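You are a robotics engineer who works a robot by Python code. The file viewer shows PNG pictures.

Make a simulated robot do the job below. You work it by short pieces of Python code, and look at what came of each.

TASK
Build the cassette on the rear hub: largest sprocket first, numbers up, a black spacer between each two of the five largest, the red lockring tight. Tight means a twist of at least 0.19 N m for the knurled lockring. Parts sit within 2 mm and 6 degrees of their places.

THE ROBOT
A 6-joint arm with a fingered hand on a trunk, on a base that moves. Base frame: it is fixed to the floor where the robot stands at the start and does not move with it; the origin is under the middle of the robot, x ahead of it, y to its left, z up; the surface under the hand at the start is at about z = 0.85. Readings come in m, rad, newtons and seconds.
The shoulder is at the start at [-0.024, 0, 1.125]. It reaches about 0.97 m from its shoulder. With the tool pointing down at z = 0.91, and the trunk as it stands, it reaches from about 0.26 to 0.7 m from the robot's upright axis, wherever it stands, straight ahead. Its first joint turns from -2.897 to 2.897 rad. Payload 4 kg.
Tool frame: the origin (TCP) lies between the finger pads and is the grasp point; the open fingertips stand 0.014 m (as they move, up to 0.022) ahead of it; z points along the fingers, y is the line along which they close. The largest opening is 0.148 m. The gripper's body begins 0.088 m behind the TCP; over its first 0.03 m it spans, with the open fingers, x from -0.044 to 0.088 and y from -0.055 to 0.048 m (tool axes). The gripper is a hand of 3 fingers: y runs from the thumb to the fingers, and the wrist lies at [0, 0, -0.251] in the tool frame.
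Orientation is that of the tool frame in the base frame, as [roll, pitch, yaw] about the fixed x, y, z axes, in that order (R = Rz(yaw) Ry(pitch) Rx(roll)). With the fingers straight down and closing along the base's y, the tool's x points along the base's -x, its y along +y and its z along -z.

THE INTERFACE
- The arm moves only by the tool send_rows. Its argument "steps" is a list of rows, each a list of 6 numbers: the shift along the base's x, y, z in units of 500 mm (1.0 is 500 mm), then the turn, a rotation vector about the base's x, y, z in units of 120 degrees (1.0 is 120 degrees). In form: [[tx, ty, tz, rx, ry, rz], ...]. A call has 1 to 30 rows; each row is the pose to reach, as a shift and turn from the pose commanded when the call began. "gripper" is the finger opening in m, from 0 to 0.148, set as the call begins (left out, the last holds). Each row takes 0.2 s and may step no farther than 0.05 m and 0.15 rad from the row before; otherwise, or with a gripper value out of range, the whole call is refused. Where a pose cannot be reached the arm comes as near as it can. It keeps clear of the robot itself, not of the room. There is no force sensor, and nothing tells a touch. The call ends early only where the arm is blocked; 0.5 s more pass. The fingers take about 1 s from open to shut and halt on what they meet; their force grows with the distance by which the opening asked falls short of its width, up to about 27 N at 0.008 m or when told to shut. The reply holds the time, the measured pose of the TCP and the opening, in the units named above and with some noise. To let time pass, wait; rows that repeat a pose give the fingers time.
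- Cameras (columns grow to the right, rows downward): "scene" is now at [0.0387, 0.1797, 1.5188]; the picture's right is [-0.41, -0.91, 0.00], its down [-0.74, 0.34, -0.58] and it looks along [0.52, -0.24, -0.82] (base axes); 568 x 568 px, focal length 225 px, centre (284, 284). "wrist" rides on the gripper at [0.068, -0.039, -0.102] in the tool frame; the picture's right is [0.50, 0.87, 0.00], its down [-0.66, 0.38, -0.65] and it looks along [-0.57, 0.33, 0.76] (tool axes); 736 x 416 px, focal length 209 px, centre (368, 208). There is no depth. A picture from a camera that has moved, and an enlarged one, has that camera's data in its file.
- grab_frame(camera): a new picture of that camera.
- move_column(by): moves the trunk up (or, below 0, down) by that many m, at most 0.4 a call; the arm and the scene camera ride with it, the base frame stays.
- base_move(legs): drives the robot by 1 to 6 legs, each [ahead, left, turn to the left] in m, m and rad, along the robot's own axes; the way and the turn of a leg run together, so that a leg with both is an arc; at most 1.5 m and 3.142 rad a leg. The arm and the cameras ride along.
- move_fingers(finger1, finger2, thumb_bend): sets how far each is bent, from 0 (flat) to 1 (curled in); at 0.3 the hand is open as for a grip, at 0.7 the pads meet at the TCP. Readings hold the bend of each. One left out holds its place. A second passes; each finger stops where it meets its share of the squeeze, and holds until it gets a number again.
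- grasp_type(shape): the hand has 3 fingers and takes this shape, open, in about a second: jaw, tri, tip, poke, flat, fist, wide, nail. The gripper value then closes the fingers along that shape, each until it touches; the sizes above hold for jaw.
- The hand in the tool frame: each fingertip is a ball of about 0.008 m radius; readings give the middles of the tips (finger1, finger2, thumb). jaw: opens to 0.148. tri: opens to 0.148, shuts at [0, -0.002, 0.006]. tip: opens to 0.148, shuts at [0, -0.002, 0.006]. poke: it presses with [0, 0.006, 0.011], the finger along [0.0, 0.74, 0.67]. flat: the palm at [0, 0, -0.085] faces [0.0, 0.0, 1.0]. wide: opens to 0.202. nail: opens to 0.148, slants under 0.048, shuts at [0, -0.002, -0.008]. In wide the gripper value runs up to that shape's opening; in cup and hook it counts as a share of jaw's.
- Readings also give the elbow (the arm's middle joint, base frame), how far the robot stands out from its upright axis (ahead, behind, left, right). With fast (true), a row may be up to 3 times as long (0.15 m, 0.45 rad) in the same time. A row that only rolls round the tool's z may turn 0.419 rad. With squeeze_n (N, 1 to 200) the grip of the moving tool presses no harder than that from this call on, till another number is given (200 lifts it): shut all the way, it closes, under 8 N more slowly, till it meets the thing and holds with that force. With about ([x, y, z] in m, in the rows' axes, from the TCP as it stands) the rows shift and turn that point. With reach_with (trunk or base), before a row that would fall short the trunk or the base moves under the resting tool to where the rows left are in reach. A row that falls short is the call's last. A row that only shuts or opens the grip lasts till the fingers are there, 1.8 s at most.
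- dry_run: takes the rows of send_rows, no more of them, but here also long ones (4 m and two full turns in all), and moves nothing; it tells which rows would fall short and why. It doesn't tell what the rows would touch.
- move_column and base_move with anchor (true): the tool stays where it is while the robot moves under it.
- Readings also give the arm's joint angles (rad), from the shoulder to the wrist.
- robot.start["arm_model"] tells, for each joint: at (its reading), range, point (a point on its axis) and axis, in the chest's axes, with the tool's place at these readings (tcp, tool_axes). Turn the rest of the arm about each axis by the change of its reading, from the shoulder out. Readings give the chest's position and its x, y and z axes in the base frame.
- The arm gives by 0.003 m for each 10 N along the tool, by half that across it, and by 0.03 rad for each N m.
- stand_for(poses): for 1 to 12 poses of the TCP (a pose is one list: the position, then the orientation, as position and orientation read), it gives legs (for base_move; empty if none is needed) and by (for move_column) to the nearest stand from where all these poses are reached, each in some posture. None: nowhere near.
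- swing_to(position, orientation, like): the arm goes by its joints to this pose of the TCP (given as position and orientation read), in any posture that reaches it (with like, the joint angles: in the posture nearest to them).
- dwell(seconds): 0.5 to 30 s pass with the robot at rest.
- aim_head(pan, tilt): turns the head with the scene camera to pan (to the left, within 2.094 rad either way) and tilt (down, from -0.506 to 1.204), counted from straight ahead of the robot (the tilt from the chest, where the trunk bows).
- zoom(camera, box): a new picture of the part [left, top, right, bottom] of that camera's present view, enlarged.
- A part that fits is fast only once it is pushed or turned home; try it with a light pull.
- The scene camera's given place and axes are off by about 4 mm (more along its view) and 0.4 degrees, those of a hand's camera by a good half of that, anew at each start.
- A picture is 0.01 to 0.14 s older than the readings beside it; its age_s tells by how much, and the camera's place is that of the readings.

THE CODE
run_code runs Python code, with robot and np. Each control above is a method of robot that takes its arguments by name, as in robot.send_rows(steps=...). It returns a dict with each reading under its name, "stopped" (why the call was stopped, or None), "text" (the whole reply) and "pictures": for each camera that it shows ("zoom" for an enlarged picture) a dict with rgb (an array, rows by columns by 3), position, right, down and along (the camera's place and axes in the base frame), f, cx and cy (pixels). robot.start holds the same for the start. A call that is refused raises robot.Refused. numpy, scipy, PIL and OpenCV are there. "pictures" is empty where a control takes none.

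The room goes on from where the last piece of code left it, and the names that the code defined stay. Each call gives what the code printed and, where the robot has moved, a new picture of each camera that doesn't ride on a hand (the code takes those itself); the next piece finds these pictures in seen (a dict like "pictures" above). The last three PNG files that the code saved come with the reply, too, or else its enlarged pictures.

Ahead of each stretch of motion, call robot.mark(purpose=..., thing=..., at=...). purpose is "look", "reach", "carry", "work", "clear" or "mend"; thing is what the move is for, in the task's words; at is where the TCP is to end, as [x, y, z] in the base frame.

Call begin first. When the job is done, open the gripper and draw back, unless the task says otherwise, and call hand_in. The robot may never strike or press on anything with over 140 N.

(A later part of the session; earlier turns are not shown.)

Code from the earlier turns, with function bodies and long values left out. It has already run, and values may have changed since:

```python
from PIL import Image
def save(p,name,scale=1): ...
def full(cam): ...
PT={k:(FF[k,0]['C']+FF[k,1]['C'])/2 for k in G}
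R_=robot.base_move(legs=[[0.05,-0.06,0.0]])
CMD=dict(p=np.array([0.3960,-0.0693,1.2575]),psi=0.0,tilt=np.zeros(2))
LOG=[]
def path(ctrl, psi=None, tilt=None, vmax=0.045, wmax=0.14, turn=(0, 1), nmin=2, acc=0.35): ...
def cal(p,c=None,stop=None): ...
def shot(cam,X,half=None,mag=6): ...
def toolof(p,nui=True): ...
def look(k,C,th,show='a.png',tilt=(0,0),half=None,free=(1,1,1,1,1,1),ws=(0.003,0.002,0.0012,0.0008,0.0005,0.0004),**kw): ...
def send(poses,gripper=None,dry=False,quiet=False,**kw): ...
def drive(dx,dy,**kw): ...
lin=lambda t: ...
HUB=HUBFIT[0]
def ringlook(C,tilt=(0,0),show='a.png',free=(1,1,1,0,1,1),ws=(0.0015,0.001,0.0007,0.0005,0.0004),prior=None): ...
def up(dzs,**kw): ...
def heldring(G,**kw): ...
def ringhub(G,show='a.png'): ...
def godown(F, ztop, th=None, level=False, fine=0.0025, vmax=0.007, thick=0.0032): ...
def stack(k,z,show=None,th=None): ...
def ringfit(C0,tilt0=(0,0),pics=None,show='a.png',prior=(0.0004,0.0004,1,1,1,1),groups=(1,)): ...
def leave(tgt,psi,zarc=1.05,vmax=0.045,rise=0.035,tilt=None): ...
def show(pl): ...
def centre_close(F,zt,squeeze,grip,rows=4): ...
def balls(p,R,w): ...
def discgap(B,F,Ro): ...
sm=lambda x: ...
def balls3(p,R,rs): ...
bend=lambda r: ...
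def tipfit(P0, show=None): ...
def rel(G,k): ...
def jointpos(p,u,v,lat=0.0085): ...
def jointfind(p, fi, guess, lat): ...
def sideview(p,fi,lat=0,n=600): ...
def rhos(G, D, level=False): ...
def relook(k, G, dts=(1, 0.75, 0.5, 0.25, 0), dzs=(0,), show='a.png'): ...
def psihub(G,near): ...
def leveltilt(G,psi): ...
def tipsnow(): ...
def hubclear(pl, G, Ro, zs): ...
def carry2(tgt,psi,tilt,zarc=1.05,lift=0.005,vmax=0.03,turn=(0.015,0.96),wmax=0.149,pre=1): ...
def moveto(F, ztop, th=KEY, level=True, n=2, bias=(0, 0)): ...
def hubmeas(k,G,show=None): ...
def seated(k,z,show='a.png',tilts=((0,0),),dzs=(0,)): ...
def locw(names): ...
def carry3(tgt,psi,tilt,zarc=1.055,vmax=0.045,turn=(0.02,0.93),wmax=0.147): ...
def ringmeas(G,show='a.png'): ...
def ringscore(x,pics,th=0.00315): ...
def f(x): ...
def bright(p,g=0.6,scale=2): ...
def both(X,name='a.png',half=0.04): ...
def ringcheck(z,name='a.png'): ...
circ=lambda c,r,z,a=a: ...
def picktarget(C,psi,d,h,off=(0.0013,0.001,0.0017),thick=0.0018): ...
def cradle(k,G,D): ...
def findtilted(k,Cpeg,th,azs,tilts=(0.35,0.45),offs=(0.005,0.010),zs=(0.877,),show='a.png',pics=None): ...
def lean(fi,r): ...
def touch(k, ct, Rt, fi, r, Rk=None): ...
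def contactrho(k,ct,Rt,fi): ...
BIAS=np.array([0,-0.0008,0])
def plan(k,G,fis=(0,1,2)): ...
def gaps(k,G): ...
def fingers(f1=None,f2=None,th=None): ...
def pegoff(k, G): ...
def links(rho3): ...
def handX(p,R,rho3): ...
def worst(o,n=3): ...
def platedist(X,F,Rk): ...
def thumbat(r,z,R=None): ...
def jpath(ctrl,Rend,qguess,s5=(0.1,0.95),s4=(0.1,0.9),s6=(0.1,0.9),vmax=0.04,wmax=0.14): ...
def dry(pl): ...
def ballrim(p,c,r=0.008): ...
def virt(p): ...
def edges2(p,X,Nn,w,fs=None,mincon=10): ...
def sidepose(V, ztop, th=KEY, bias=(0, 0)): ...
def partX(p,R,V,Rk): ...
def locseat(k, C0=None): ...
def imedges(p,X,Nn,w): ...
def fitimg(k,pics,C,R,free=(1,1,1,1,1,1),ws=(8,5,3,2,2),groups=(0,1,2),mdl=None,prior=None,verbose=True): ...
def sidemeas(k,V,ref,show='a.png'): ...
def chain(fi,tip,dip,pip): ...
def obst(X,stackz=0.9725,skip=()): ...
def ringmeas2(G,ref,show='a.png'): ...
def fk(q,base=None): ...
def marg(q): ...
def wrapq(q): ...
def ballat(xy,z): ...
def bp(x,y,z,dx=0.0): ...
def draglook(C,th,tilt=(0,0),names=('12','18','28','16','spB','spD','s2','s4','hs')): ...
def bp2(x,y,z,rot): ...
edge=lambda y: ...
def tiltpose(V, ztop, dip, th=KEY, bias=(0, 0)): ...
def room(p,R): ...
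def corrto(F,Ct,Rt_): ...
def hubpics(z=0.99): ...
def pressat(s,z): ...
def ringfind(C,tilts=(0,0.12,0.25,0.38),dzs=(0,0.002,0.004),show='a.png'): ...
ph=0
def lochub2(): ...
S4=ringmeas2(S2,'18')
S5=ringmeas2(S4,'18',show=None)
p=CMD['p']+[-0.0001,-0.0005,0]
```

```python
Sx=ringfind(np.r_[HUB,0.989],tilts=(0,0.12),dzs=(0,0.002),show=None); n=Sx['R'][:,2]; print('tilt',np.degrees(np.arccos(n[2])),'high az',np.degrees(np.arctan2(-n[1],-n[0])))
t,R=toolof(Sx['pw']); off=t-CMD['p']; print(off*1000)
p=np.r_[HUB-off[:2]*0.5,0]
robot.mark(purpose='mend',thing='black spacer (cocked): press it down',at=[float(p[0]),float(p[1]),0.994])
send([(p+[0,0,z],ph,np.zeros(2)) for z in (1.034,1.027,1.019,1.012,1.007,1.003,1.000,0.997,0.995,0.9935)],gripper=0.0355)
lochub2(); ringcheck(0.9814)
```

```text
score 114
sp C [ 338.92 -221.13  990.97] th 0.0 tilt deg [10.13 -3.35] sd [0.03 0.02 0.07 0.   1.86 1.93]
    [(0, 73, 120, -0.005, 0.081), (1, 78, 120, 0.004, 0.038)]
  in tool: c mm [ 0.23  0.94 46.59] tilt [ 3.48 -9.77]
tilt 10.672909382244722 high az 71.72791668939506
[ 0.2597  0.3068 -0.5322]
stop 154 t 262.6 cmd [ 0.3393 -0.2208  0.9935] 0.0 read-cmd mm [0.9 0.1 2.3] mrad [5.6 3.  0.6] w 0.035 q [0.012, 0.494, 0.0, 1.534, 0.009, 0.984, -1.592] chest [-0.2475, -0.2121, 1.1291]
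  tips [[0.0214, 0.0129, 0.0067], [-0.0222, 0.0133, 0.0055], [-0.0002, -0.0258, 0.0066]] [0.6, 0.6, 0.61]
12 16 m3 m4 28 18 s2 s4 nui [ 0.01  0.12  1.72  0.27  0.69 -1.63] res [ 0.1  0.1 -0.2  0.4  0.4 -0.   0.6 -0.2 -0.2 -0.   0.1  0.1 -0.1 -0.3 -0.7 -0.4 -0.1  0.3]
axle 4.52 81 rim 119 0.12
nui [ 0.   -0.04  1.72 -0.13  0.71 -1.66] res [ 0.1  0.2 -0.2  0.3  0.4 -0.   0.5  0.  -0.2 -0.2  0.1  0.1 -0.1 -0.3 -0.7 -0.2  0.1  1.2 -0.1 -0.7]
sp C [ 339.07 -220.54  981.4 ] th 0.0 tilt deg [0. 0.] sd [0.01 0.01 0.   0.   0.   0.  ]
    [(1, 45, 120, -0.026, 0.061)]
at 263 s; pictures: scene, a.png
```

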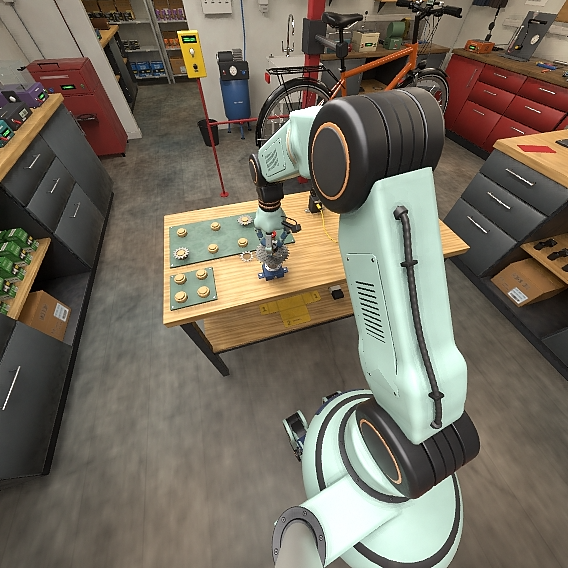

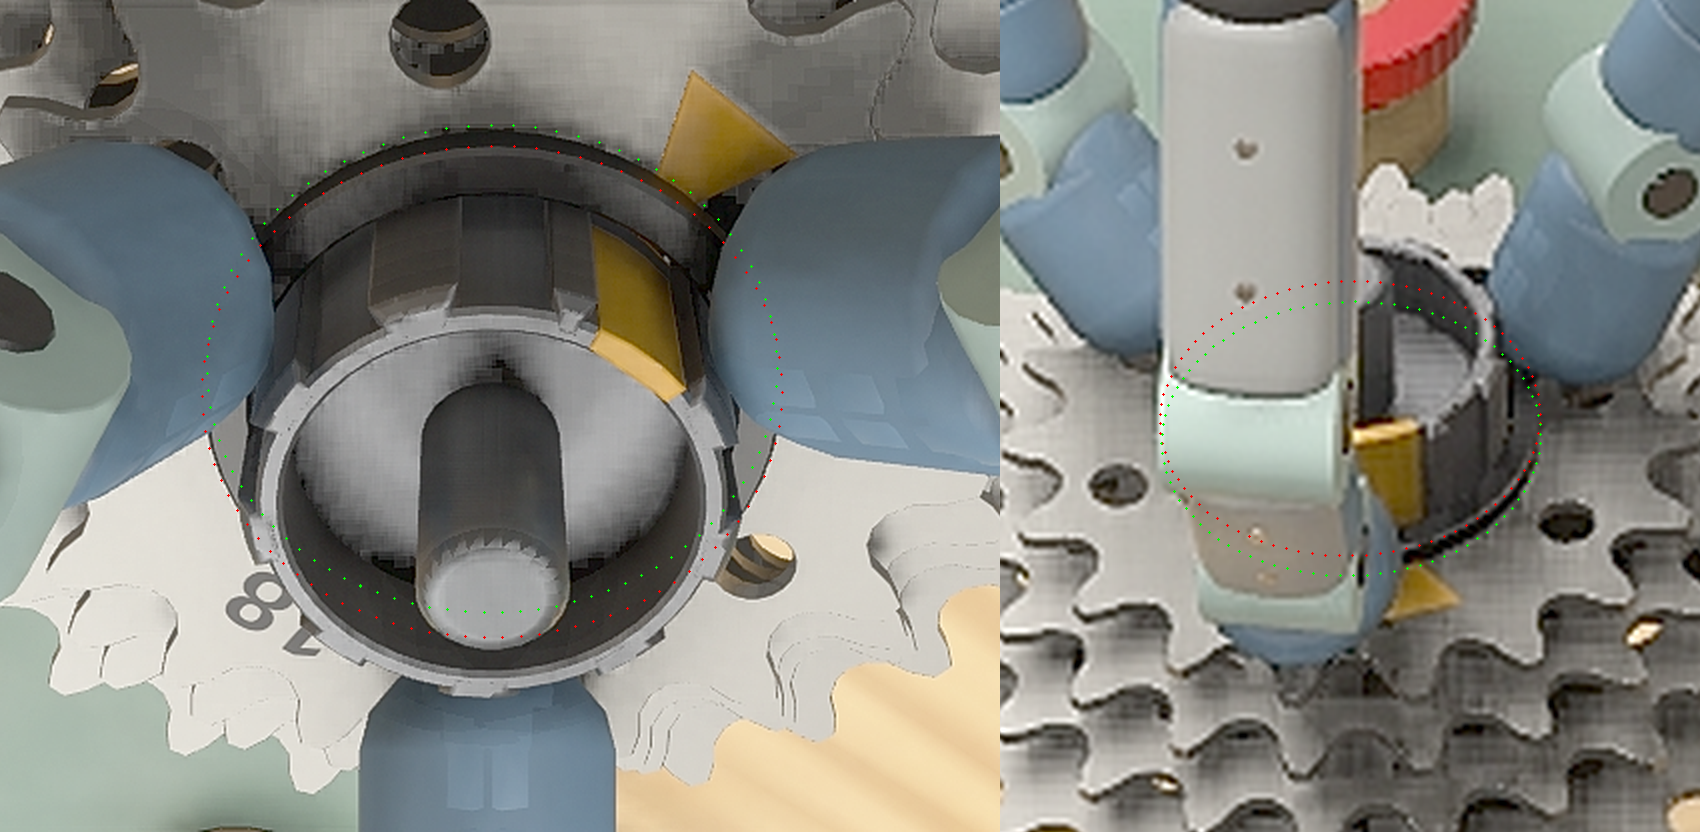

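```python
robot.mark(purpose='clear',thing='black spacer',at=[float(x) for x in CMD['p']+[0,0,0.045]])
up([0.003,0.015,0.033,0.045],gripper=0.084)
lochub2(); ringcheck(0.9814)
Sx=ringlook(np.r_[HUB,0.9814],show=None,free=(1,1,1,0,1,1),ws=(0.0007,0.0005,0.0004),prior=(0.0003,0.0003,1,1,1,1))
```

```text
stop 155 t 263.9 cmd [ 0.3393 -0.2208  1.0385] 0.0 read-cmd mm [-0.2  1.3  1.1] mrad [5.6 1.  0.6] w 0.0836 q [0.01, 0.442, 0.0, 1.485, 0.009, 1.084, -1.588] chest [-0.2474, -0.2121, 1.1291]
  tips [[0.0427, 0.0251, 0.0065], [-0.0435, 0.0253, 0.0065], [0.0001, -0.0496, 0.0058]] [0.48, 0.48, 0.47]
12 m4 18 spB s2 nui [-0.24 -0.57  0.12 -0.6  -0.96 -0.93] res [ 0.1  0.4  0.2  0.1  0.1  0.3 -0.2 -0.  -0.1 -0.3 -0.1 -0.4]
axle 4.46 102 rim 118 0.09
nui [-0.34 -0.66  0.11 -0.79 -0.74 -0.98] res [ 0.1  0.4  0.2  0.1  0.1  0.2 -0.3  0.  -0.1 -0.3  0.4 -0.1 -0.4 -0.3]
sp C [ 339.6  -220.23  981.4 ] th 0.0 tilt deg [0. 0.] sd [0.01 0.01 0.   0.   0.   0.  ]
    [(1, 57, 120, -0.095, 0.143)]
sp C [ 339.   -220.56  981.31] th 0.0 tilt deg [ 0.28 -0.65] sd [0.03 0.02 0.08 0.   1.96 2.08]
    [(0, 38, 120, -0.117, 0.134), (1, 57, 120, -0.03, 0.14)]
  in tool: c mm [ 0.89 -1.54 57.21] tilt [0.8  0.04]
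at 264 s; pictures: scene, a.png
```

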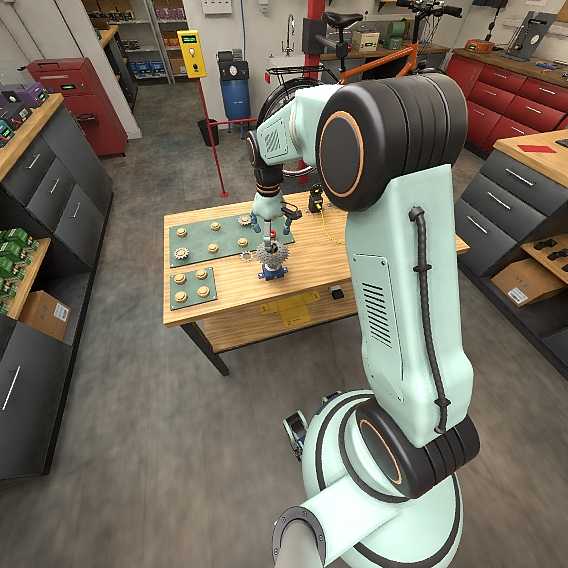

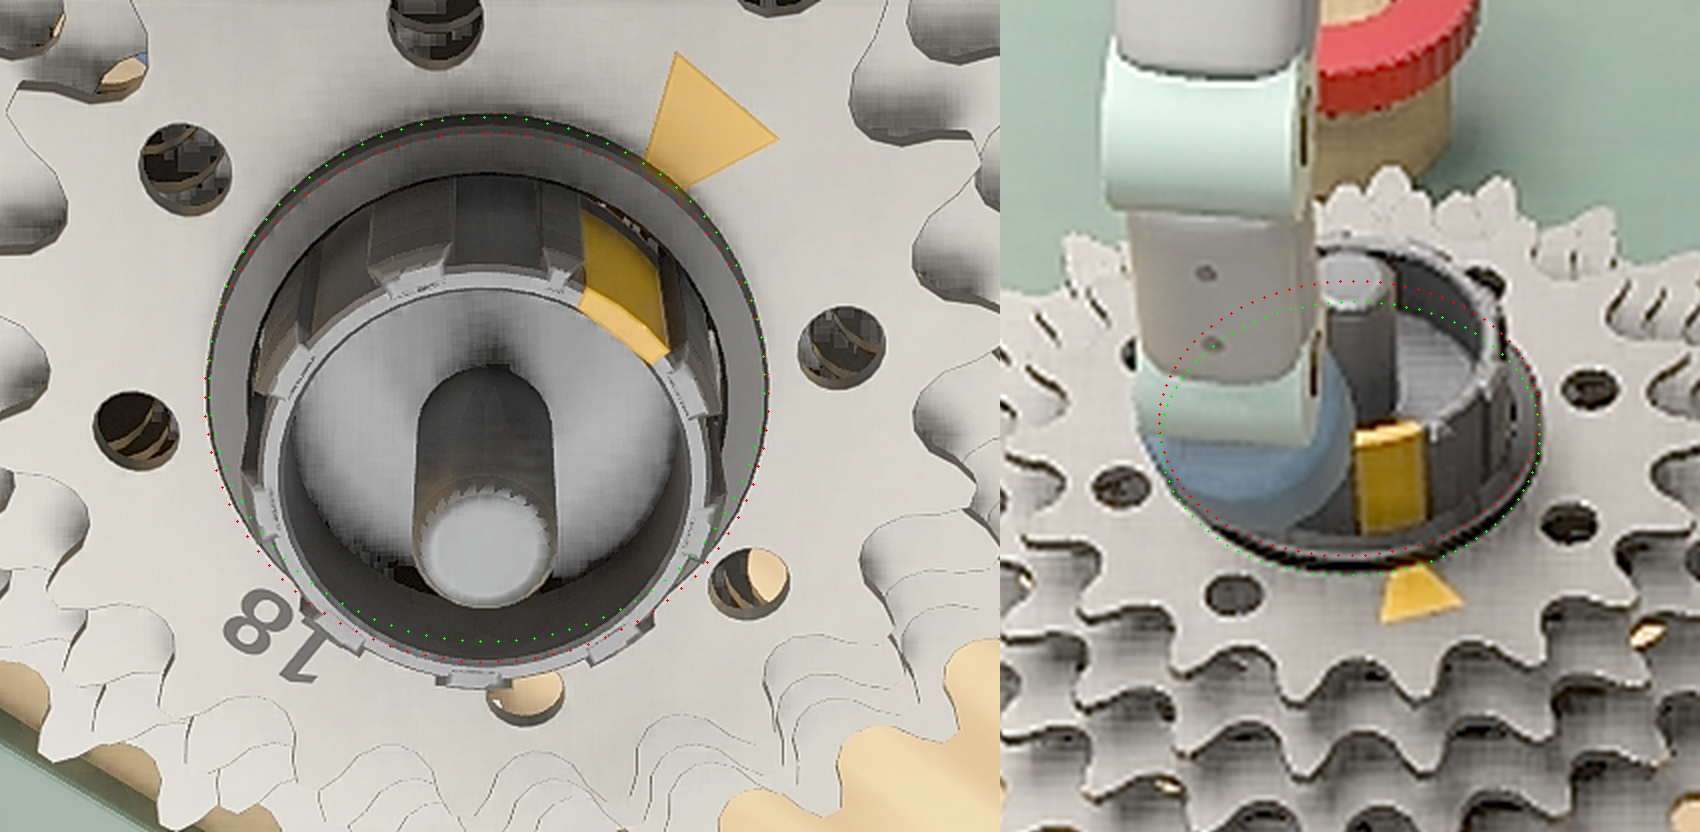

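```python
import inspect, linecache
ps=full('scene'); Image.fromarray(ps['rgb']).resize((1136,1136),Image.LANCZOS).save('a.png')
pw=full('wrist'); Image.fromarray(pw['rgb']).resize((1472,832),Image.LANCZOS).save('b.png')
print(R_['text'])
```

```text
t: 263.9
position: [0.3391, -0.2195, 1.0396]
orientation: [3.136, -0.001, -3.141]
width: 0.0836
shape: jaw
bend: [0.48, 0.48, 0.47]
fingertips: [[0.0427, 0.0251, 0.0065], [-0.0435, 0.0253, 0.0065], [0.0001, -0.0496, 0.0058]]
joint angles: [0.01, 0.442, 0.0, 1.485, 0.009, 1.084, -1.588]
elbow: [0.0182, -0.2126, 1.418]
joints allow a turn about the tool's z of: [4.538, -1.396]
trunk travel left (down, up): [-0.275, 0.042]
robot x, y, heading: [-0.1944, -0.21, 0.001]
stands out: [0.606, 0.278, 0.354, 0.26]
chest position: [-0.2474, -0.2121, 1.1291]
chest axes: [[0.9912, -0.0041, -0.1322], [0.0041, 1.0, 0.0], [0.1322, -0.0006, 0.9912]]
head pan, tilt: [-0.428, 0.956]
at 264 s; pictures: a.png, b.png
```

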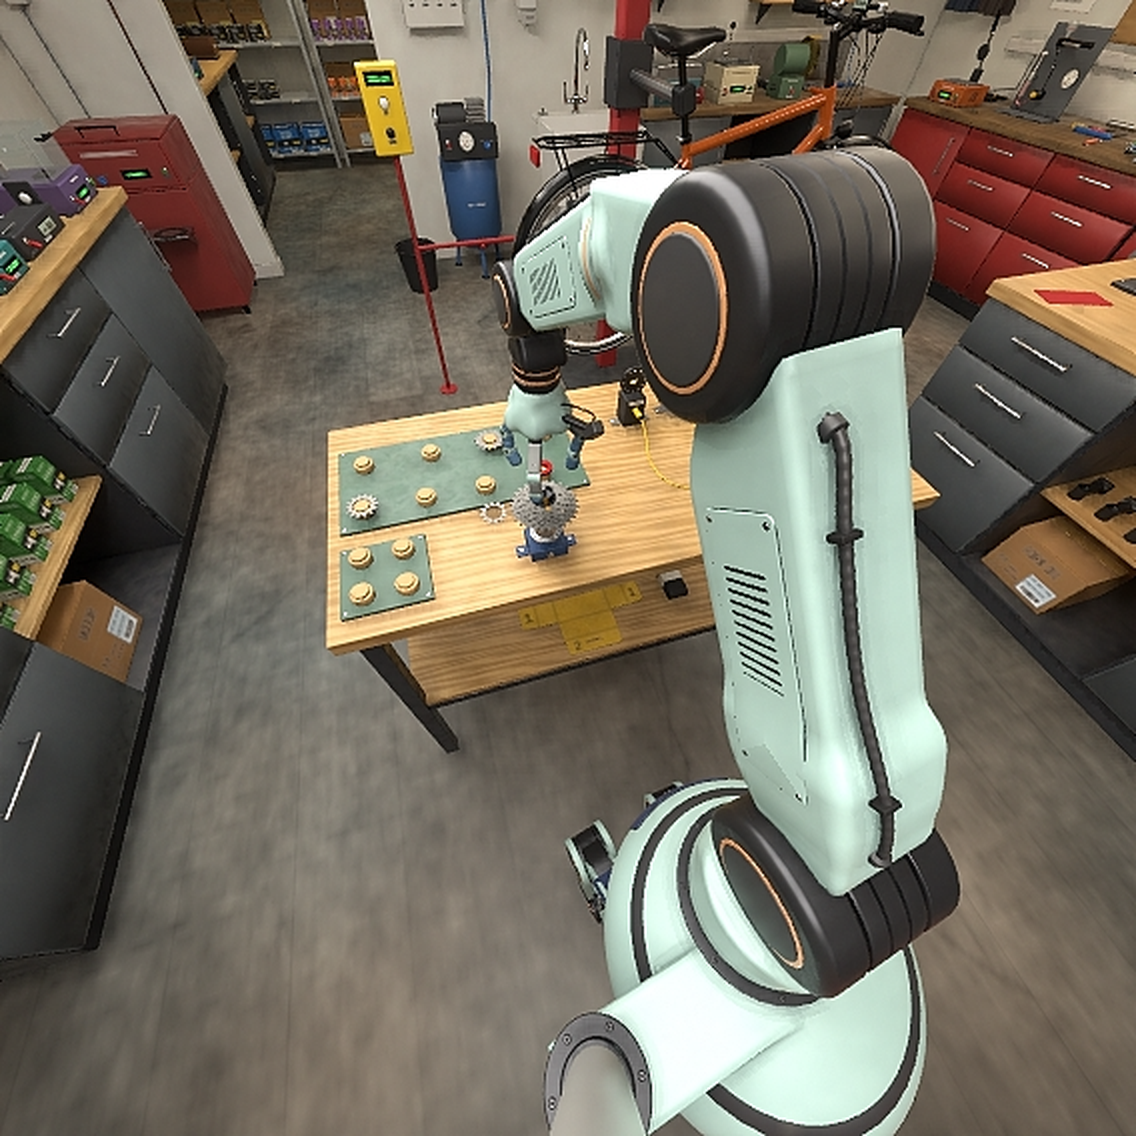

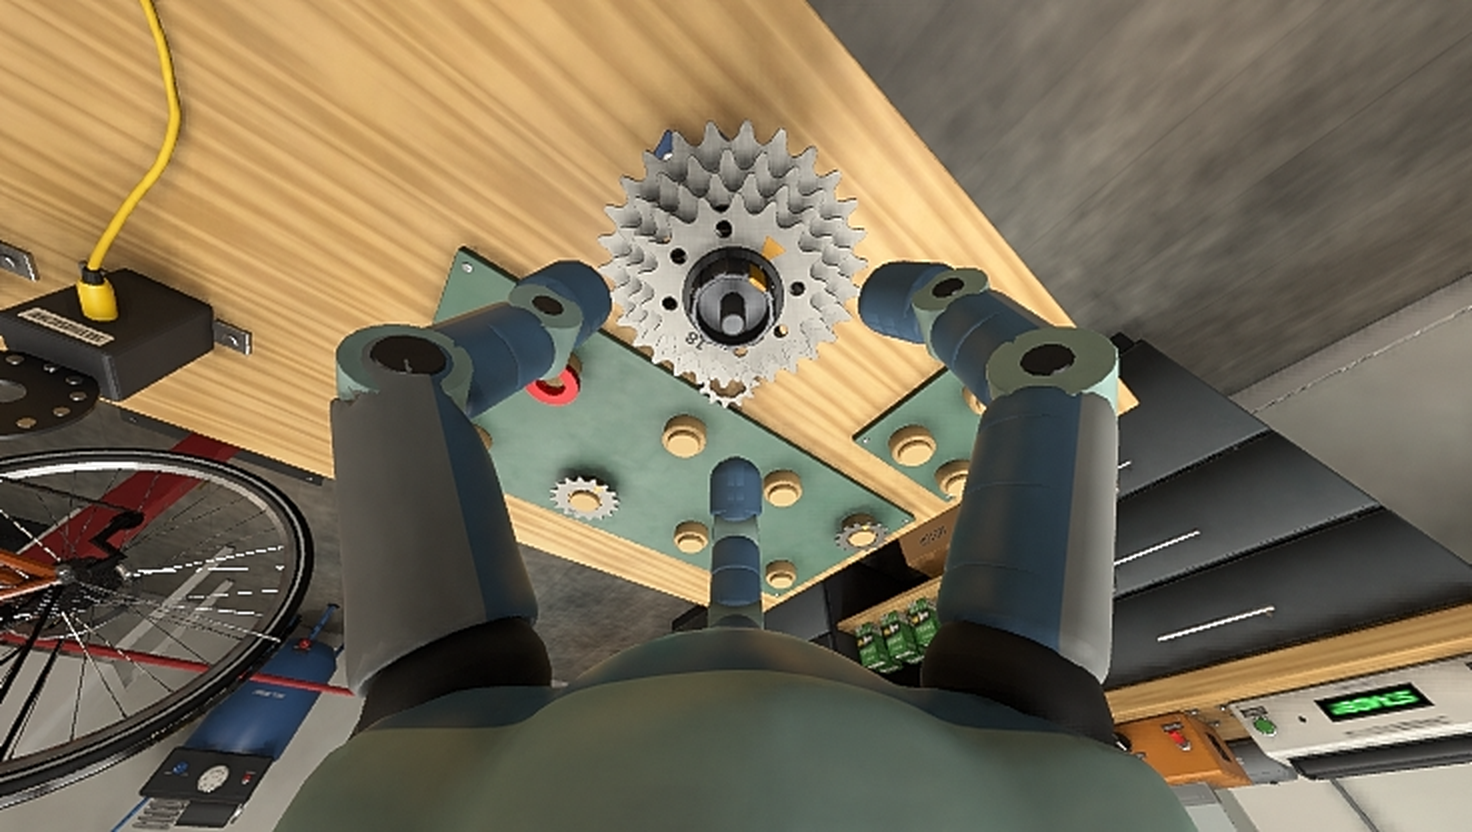

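```python
C16=np.array([0.6474,-0.2183,0.8746])
robot.mark(purpose='reach',thing='16-tooth sprocket',at=[0.6462,-0.2186,0.880])
drive(0.19,0)
ps=shot('scene',C16,0.045); save(ps,'b.png',1)
F16=look('16',C16,165.0,free=(1,1,0,1,0,0))
print({k:np.round(v,4) for k,v in PT.items()})
```

```text
base [-0.0017, -0.2108, -0.007] cam [ 0.0337 -0.0336  1.5188] turn 0.0
stop 156 t 265.8 cmd [ 0.5269 -0.2215  1.0385] 0.0 read-cmd mm [0.6 1.7 0. ] mrad [5.6 3.  0.6] w 0.0836 q [0.01, 0.443, 0.0, 1.484, 0.009, 1.086, -1.588] chest [-0.0605, -0.212, 1.1301]
  tips [[0.0427, 0.0251, 0.0065], [-0.0435, 0.0253, 0.0065], [0.0001, -0.0496, 0.0058]] [0.48, 0.48, 0.47]
16 C [ 647.74 -217.86  874.6 ] th 164.99 tilt deg [0. 0.] sd [0.01 0.01 0.   0.23 0.   0.  ]
    [(0, 148, 161, -0.004, 0.036), (1, 143, 144, 0.069, 0.069)]
    [(0, 148, 161, -0.003, 0.036), (1, 143, 144, 0.069, 0.069)]
  in tool: c mm [-120.74    0.68  163.49] key 14.99 tilt [0.2  0.33]
{'28': array([ 0.6655, -0.0897,  0.8786]), '21': array([0.685 , 0.049 , 0.8786]), '18': array([ 0.5403, -0.0468,  0.8786]), '14': array([0.5572, 0.0719, 0.8786]), '12': array([ 0.5237, -0.1656,  0.8786]), '24': array([ 0.6309, -0.337 ,  0.8786]), 'lock': array([ 0.5063, -0.2838,  0.8869]), 'spA': array([0.4397, 0.0985, 0.8786]), 'spB': array([0.4292, 0.0242, 0.8786]), 'spC': array([0.3604, 0.1096, 0.8786]), 'spD': array([0.35  , 0.0353, 0.8786]), 's1': array([0.4697, 0.1256, 0.8587]), 's2': array([ 0.4506, -0.0101,  0.8587]), 's3': array([0.3389, 0.1439, 0.8587]), 's4': array([0.3199, 0.0082, 0.8587]), 'm1': array([0.747 , 0.0867, 0.8587]), 'm2': array([0.5271, 0.1175, 0.8587]), 'm3': array([ 0.6795, -0.3924,  0.8587]), 'm4': array([ 0.4597, -0.3615,  0.8587]), 'hs': array([ 0.3458, -0.174 ,  0.8564]), '16': array([ 0.6474, -0.2183,  0.8787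]), 'h28_45': array([ 0.6998, -0.0722,  0.8747]), 'h28_90': array([ 0.6784, -0.0538,  0.8747]), 'h28_135': array([ 0.6502, -0.0559,  0.8747]), 'h28_225': array([ 0.6339, -0.1054,  0.8747]), 'h28_270': array([ 0.6553, -0.1238,  0.8747]), 'h28_315': array([ 0.6834, -0.1217,  0.8747]), 'hs2': array([ 0.3329, -0.2672,  0.8564]), 'f0': array([ 0.3639, -0.2193,  0.9496]), 'f1': array([ 0.3615, -0.21  ,  0.9496]), 'f2': array([ 0.3558, -0.2024,  0.9496]), 'f3': array([ 0.3475, -0.1975,  0.9496]), 'f4': array([ 0.3381, -0.1962,  0.9496]), 'f5': array([ 0.3288, -0.1986,  0.9496]), 'f15': array([ 0.3626, -0.2287,  0.9496]), 'f14': array([ 0.3577, -0.237 ,  0.9496]), 'f13': array([ 0.3501, -0.2427,  0.9496]), 'f12': array([ 0.3408, -0.2451,  0.9496]), 'f6': array([ 0.3212, -0.2043,  0.9496]), 'f7': array([ 0.3163, -0.2126,  0.9496]), 'f8': array([ 0.315 , -0.222 ,  0.9496]), 'f9': array([ 0.3174, -0.2313,  0.9496]), 'f10': array([ 0.3231, -0.2389,  0.9496]), 'rim': array([ 0.3394, -0.2207,  0.9932]), 'axle': array([ 0.3394, -0.2207,  1.0022]), 'u-45': array([ 0.2413, -0.081 ,  0.8491]), 'u-90': array([ 0.2561, -0.0571,  0.8488])}
at 266 s; pictures: scene, b.png, a.png
```

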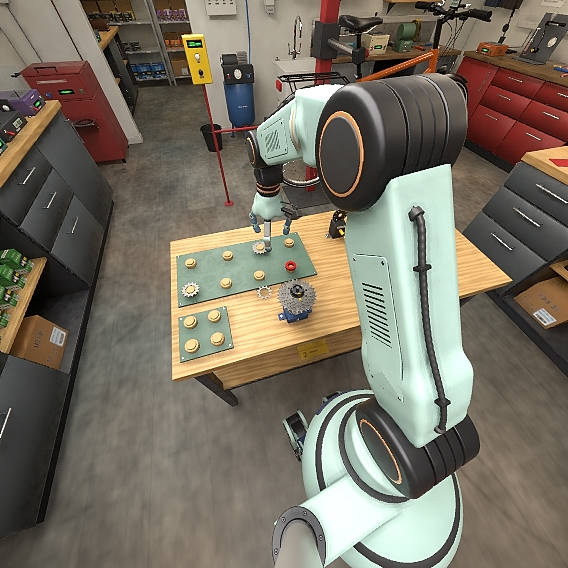

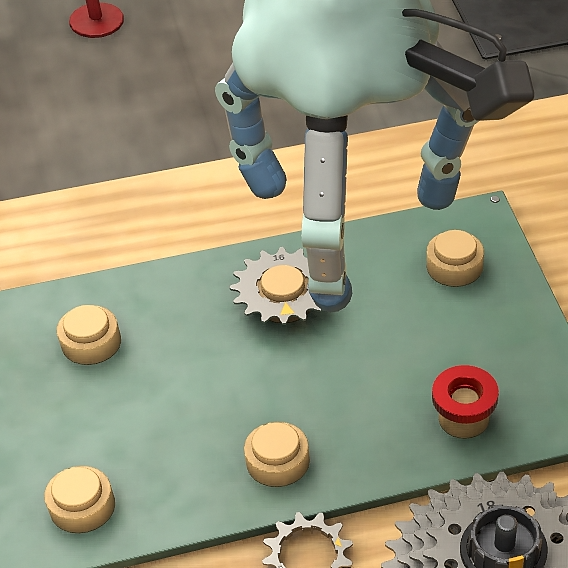

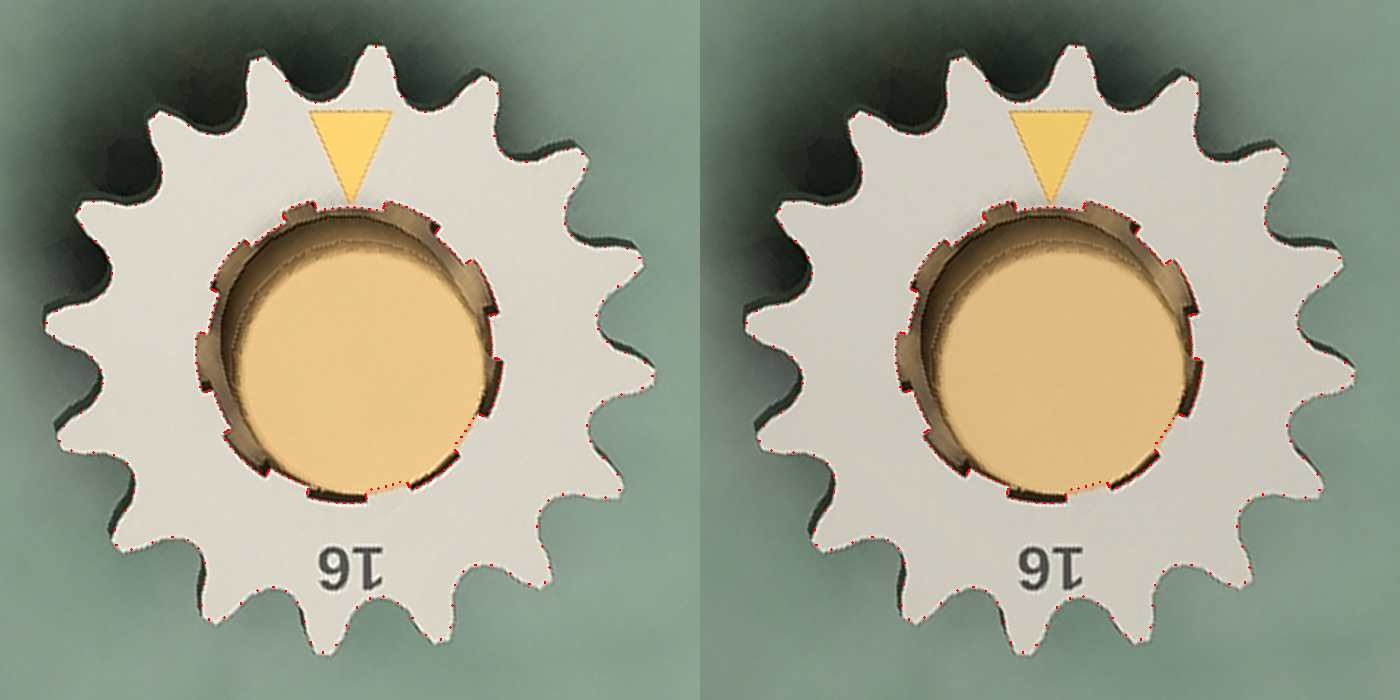

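```python
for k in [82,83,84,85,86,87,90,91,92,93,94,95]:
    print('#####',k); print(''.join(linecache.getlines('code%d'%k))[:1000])
for st,c,r in LOG:
    if 40<=st<=56: print(st,r['t'],np.round(c['p'],4),round(c['psi'],1),np.round(np.degrees(c['tilt']),1),r['width'],np.round(np.hypot(*np.array(r['fingertips'])[:,:2].T)*1000,1),np.round(np.array(r['fingertips'])[:,2]*1000,1))
```

```text
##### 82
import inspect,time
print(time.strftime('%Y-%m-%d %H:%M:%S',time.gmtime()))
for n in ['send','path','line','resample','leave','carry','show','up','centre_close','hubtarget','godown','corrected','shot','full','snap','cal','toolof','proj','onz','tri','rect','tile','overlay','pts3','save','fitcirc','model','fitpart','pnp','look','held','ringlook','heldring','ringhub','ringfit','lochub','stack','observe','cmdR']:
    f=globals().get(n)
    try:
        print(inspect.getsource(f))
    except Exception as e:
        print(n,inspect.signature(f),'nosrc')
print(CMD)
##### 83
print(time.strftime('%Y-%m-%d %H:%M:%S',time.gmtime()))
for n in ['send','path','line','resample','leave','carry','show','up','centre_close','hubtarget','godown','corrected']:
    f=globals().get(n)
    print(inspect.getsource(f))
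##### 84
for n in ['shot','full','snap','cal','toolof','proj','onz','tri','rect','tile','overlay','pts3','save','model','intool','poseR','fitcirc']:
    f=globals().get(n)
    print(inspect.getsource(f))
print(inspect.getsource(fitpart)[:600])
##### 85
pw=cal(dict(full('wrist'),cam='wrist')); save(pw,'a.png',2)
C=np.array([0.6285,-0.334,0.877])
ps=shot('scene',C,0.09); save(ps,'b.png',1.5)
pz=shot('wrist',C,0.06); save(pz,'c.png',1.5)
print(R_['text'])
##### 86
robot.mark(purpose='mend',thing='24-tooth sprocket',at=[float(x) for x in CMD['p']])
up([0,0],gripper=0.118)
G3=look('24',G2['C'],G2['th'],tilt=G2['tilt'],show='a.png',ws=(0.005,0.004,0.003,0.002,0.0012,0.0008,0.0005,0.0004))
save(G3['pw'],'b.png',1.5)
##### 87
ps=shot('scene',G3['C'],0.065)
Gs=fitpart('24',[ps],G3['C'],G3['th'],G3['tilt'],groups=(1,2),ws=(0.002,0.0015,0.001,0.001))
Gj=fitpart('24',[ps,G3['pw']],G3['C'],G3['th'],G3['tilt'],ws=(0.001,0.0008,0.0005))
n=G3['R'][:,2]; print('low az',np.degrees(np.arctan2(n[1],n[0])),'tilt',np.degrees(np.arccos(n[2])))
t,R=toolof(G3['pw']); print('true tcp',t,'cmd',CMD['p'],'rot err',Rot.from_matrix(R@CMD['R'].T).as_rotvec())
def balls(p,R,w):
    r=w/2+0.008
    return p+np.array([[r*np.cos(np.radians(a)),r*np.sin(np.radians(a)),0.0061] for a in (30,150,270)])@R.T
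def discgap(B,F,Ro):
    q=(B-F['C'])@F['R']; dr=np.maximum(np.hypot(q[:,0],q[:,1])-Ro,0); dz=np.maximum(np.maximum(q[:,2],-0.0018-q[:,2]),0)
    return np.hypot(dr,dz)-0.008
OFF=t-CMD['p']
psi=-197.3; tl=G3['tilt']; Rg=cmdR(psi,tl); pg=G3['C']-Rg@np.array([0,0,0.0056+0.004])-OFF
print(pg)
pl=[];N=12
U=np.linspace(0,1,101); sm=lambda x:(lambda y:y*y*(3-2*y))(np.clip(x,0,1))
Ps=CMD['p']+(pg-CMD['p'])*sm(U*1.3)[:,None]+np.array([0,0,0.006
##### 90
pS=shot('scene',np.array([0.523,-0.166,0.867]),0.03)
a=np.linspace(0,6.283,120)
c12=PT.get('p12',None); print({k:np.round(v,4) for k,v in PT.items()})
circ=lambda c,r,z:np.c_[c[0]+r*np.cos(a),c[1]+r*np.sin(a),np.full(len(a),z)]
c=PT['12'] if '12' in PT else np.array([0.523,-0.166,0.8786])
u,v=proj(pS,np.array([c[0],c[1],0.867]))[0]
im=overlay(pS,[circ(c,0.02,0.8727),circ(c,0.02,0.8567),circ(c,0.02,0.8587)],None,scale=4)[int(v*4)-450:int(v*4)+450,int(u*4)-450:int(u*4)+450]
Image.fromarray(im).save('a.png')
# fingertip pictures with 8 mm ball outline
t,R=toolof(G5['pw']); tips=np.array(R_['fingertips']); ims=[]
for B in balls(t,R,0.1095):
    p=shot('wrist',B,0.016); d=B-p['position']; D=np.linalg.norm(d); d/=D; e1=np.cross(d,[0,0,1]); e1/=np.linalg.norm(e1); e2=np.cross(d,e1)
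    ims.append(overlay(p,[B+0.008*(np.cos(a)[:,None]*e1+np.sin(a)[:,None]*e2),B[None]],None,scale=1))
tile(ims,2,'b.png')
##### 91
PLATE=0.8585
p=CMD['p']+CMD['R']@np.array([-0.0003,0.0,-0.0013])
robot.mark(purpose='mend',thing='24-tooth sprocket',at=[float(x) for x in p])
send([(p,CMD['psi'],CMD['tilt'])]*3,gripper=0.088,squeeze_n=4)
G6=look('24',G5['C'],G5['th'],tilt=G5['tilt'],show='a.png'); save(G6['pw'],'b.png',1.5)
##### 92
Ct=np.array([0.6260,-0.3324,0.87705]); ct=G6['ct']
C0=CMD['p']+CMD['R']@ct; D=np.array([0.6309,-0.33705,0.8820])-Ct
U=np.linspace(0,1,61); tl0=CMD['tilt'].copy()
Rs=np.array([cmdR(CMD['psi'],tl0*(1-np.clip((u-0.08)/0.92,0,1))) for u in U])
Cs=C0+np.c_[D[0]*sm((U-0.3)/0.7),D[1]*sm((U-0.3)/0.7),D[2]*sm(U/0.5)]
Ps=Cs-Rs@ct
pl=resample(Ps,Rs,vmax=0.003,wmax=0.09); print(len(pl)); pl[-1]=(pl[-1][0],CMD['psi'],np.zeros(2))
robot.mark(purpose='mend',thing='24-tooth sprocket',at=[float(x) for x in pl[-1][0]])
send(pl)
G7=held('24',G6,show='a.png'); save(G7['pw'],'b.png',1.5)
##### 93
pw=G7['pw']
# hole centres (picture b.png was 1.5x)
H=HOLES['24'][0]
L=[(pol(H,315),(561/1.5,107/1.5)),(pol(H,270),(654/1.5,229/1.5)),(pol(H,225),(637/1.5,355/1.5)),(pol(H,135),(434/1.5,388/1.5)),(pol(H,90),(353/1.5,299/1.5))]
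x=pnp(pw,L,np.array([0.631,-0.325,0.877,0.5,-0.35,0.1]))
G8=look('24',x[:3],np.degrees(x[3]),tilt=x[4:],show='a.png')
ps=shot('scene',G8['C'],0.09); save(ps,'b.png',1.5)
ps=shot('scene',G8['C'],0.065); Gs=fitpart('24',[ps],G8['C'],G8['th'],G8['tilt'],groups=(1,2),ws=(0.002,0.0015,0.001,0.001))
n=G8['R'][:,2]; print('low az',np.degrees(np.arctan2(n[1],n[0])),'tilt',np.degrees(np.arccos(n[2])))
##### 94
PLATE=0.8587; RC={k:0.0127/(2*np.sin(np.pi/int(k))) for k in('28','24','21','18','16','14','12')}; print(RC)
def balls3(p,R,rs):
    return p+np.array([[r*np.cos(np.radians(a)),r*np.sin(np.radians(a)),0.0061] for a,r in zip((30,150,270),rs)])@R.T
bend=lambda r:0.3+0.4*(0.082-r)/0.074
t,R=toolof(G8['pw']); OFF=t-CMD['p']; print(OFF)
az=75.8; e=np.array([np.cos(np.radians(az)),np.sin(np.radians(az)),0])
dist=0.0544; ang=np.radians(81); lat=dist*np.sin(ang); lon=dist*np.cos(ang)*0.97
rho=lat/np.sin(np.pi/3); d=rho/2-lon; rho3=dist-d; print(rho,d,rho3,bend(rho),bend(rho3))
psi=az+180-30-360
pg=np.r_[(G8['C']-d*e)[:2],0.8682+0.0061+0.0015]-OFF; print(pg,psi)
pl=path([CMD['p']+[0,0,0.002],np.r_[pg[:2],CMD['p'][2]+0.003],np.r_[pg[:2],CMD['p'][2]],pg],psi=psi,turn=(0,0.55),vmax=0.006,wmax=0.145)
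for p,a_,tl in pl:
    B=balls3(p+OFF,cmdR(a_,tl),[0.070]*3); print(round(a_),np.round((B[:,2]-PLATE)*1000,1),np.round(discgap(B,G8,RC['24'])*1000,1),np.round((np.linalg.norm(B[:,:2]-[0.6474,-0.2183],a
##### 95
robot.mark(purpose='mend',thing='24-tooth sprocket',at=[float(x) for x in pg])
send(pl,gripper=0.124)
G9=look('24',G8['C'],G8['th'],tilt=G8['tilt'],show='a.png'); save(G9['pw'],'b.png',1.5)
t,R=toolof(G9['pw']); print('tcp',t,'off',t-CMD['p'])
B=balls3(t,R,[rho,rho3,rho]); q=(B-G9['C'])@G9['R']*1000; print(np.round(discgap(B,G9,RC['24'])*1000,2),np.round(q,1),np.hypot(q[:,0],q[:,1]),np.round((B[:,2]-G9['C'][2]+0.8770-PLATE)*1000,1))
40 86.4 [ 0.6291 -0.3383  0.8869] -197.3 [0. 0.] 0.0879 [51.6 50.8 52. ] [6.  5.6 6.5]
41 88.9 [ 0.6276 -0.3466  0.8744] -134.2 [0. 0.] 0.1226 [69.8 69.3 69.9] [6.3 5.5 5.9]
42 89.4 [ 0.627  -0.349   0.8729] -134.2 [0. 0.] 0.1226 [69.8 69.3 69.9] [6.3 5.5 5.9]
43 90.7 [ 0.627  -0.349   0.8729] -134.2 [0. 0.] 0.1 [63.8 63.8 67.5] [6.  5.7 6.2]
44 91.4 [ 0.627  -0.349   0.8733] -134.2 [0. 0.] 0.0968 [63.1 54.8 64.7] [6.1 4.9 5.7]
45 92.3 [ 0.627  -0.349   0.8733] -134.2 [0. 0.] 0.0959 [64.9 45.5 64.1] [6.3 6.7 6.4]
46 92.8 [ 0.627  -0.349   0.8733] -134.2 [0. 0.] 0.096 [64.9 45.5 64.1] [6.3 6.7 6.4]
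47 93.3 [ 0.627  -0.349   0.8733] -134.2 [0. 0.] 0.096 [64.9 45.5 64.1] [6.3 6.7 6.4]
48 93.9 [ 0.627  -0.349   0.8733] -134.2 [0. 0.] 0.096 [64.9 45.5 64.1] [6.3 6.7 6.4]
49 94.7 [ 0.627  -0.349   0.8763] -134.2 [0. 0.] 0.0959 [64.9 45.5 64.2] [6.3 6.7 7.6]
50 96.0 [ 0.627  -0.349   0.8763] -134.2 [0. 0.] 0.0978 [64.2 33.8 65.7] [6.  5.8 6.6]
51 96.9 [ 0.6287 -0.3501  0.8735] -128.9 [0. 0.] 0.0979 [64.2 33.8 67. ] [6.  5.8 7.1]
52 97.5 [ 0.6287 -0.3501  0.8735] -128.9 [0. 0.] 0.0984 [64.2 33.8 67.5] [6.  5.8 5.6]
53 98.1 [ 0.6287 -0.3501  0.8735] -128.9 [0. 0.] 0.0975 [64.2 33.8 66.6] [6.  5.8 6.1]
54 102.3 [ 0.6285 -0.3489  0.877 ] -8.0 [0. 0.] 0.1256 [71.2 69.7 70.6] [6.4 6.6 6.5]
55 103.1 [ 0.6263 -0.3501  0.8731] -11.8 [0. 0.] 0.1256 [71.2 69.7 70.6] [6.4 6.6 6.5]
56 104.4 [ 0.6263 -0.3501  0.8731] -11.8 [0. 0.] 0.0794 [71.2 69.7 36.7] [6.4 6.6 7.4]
at 266 s; pictures: none, as the robot has not moved
```

```python
for st,c,r in LOG:
    if st>=146 or 36<=st<=40 or 120<=st<=130: print(st,r['t'],np.round(c['p'],4),round(c['psi'],1),np.round(np.degrees(c['tilt']),1),r['width'],np.round(np.hypot(*np.array(r['fingertips'])[:,:2].T)*1000,1),np.round(np.array(r['fingertips'])[:,2]*1000,1))
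print(BIAS)
for nme in ['S1','S2','S4','S5','S6']: 
    S=globals()[nme]; print(nme,np.round(S['ct']*1000,2),np.round(np.degrees(S['Rt'][:2,2]),2))
```

```text
36 80.2 [ 0.6302 -0.3381  0.8782] -123.3 [0. 0.] 0.1166 [65.9 67.5 67.4] [6.3 5.8 5.9]
37 83.0 [ 0.6227 -0.3309  0.8845] -197.3 [-14.8 -13.5] 0.1062 [62.4 62.8 63.2] [6.1 5.3 6.6]
38 83.7 [ 0.6232 -0.3324  0.8804] -197.3 [-14.8 -13.5] 0.106 [62.4 62.5 63.2] [6.1 6.7 6.6]
39 84.6 [ 0.6226 -0.332   0.8816] -197.3 [-14.8 -13.5] 0.0967 [56.  55.7 58.2] [6.2 6.3 6.1]
40 86.4 [ 0.6291 -0.3383  0.8869] -197.3 [0. 0.] 0.0879 [51.6 50.8 52. ] [6.  5.6 6.5]
120 192.1 [ 0.3203 -0.2533  0.988 ] -126.4 [-0.5 -0. ] 0.0037 [5.8 6.2 9. ] [4.6 4.4 4.6]
121 194.3 [ 0.2965 -0.2914  0.992 ] -126.4 [-0.5 -0. ] 0.0111 [12.8 12.4 12.8] [5.7 6.  5.6]
122 199.2 [0.4385 0.0977 0.879 ] -110.0 [0. 0.] 0.0523 [34.2 33.9 34.4] [5.9 6.2 6.6]
123 200.6 [0.4385 0.0981 0.8784] -110.0 [0. 0.] 0.0373 [25.7 24.2 23. ] [5.  5.3 5.1]
124 201.8 [0.4385 0.0981 0.8784] -110.0 [0. 0.] 0.0541 [34.7 33.5 34.3] [6.3 5.9 5.6]
125 202.9 [0.4398 0.0996 0.8794] -110.0 [0. 0.] 0.0419 [26.4 27.  26.6] [4.9 5.2 4.4]
126 206.7 [ 0.3388 -0.22    1.0033] -110.0 [0. 0.] 0.0396 [25.7 27.  26.6] [6.  5.2 4.4]
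127 207.5 [ 0.3377 -0.2207  1.0011] -110.0 [0. 0.] 0.0396 [25.7 27.  26.6] [6.  5.2 4.4]
128 208.4 [ 0.338  -0.2204  0.9985] -110.0 [0. 0.] 0.0397 [25.7 27.  26.6] [6.  5.2 4.4]
129 210.1 [ 0.338  -0.2204  1.0065] -110.0 [0. 0.] 0.0501 [32.4 31.9 32.9] [5.9 6.3 5.9]
130 212.7 [ 0.5424 -0.1099  0.884 ] -98.0 [ 3.5 24.8] 0.0001 [6.9 7.2 7.8] [7.3 7.2 6.6]
146 244.5 [ 0.2863 -0.2804  0.9955] -97.9 [ 3.5 24.8] 0.0169 [16.9 17.7 16.5] [7.6 5.5 5.9]
147 247.1 [ 0.3216 -0.2354  1.0046] -97.9 [ 3.5 24.8] 0.0302 [25.1 24.6 24.3] [7.2 5.5 6.7]
148 251.6 [0.3589 0.1089 0.8802] 30.0 [0. 0.] 0.0518 [34.4 34.5 33.8] [5.8 6.  6.2]
149 252.7 [0.3593 0.1098 0.8793] 30.0 [0. 0.] 0.0411 [27.2 25.8 26.2] [5.1 5.3 5.2]
150 256.5 [ 0.3385 -0.2215  1.0033] 0.0 [0. 0.] 0.041 [27.2 25.8 26.2] [5.1 5.3 5.2]
151 257.2 [ 0.3391 -0.2221  1.001 ] 0.0 [0. 0.] 0.041 [27.2 25.8 26.2] [5.1 5.3 5.2]
152 258.0 [ 0.339  -0.2226  0.9981] 0.0 [0. 0.] 0.041 [27.2 25.8 26.2] [5.1 5.3 5.2]
153 260.3 [ 0.339  -0.2226  1.0381] 0.0 [0. 0.] 0.0816 [48.2 48.8 48.9] [4.8 6.3 6.5]
154 262.6 [ 0.3393 -0.2208  0.9935] 0.0 [0. 0.] 0.035 [25.  25.9 25.8] [6.7 5.5 6.6]
155 263.9 [ 0.3393 -0.2208  1.0385] 0.0 [0. 0.] 0.0836 [49.5 50.3 49.6] [6.5 6.5 5.8]
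156 265.8 [ 0.5269 -0.2215  1.0385] 0.0 [0. 0.] 0.0836 [49.5 50.3 49.6] [6.5 6.5 5.8]
[ 0.     -0.0008  0.    ]
S1 [-0.83  0.53  5.86] [-0.01  0.18]
S2 [0.27 0.88 3.89] [-0.46  0.14]
S4 [0.31 0.76 3.97] [-0.22 -0.1 ]
S5 [0.29 0.78 4.01] [-0.26 -0.06]
S6 [0.33 0.77 4.04] [-0.07 -0.14]
at 266 s; pictures: none, as the robot has not moved
```

```python
tgt=C16+np.array([-0.0012,-0.0006,0.0050-0.0008]); c0=CMD['p']
pl=path([[c0[0]+0.05,c0[1],c0[2]],[tgt[0],tgt[1],0.98],tgt+[0,0,0.04],tgt+[0,0,0.004]],vmax=0.04)
pl=pl+[(tgt,CMD['psi'],np.zeros(2))]; show(pl); r=dry(pl); print(r); assert r.startswith('every')
send(pl,gripper=0.078,squeeze_n=5)
locw(['24','12','28','m3','m4','18'])
B1=look('16',C16,165.0); rel(B1,'16'); o=pegoff('16',B1)
save(cal(dict(full('wrist'),cam='wrist')),'b.png',2)
```

```text
9 0.542 -0.221 1.038 0 r0.202 | 0.568 -0.221 1.031 0 r0.229 | 0.600 -0.221 1.013 0 r0.260 | 0.624 -0.220 0.986 0 r0.285 | 0.640 -0.219 0.954 0 r0.300 | 0.646 -0.219 0.918 0 r0.306 | 0.646 -0.219 0.894 0 r0.307 | 0.646 -0.219 0.883 0 r0.307 | 0.646 -0.219 0.879 0 r0.307
every row is in reach
stop 157 t 267.9 cmd [ 0.6462 -0.2189  0.8788] 0.0 read-cmd mm [ 1.3  1.2 -0.1] mrad [6.6 3.  1.6] w 0.0777 q [0.003, 0.988, 0.0, 0.923, 0.007, 1.101, -1.581] chest [-0.0605, -0.2121, 1.13]
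  tips [[0.0411, 0.0234, 0.0061], [-0.0406, 0.0234, 0.006], [0.0003, -0.0463, 0.0062]] [0.49, 0.49, 0.49]
m3 2.94 18 13.82 nui [-0.11  1.    0.06 -1.92 -0.08  0.45] res [-0.   0.1  0.   0.3]
16 C [ 647.43 -218.39  874.72] th 165.0 tilt deg [ 0.05 -0.15] sd [0.01 0.01 0.02 0.23 0.39 0.39]
    [(0, 145, 161, 0.008, 0.03), (1, 142, 144, 0.007, 0.028)]
    [(0, 146, 161, 0.004, 0.015), (1, 101, 144, -0.001, 0.02)]
  in tool: c mm [ 0.14 -0.95  4.62] key 14.98 tilt [0.25 0.32]
tips: radial [47.7 47.5 45.3] below bottom face [-0.6 -0.4  0. ] gap [7.1 6.9 4.8] angle [ -16. -134.  105.]
part-peg world [-0.15  0.06 -3.88] tool [0.15 0.06] 107 13.78
at 268 s; pictures: scene, a.png, b.png
```

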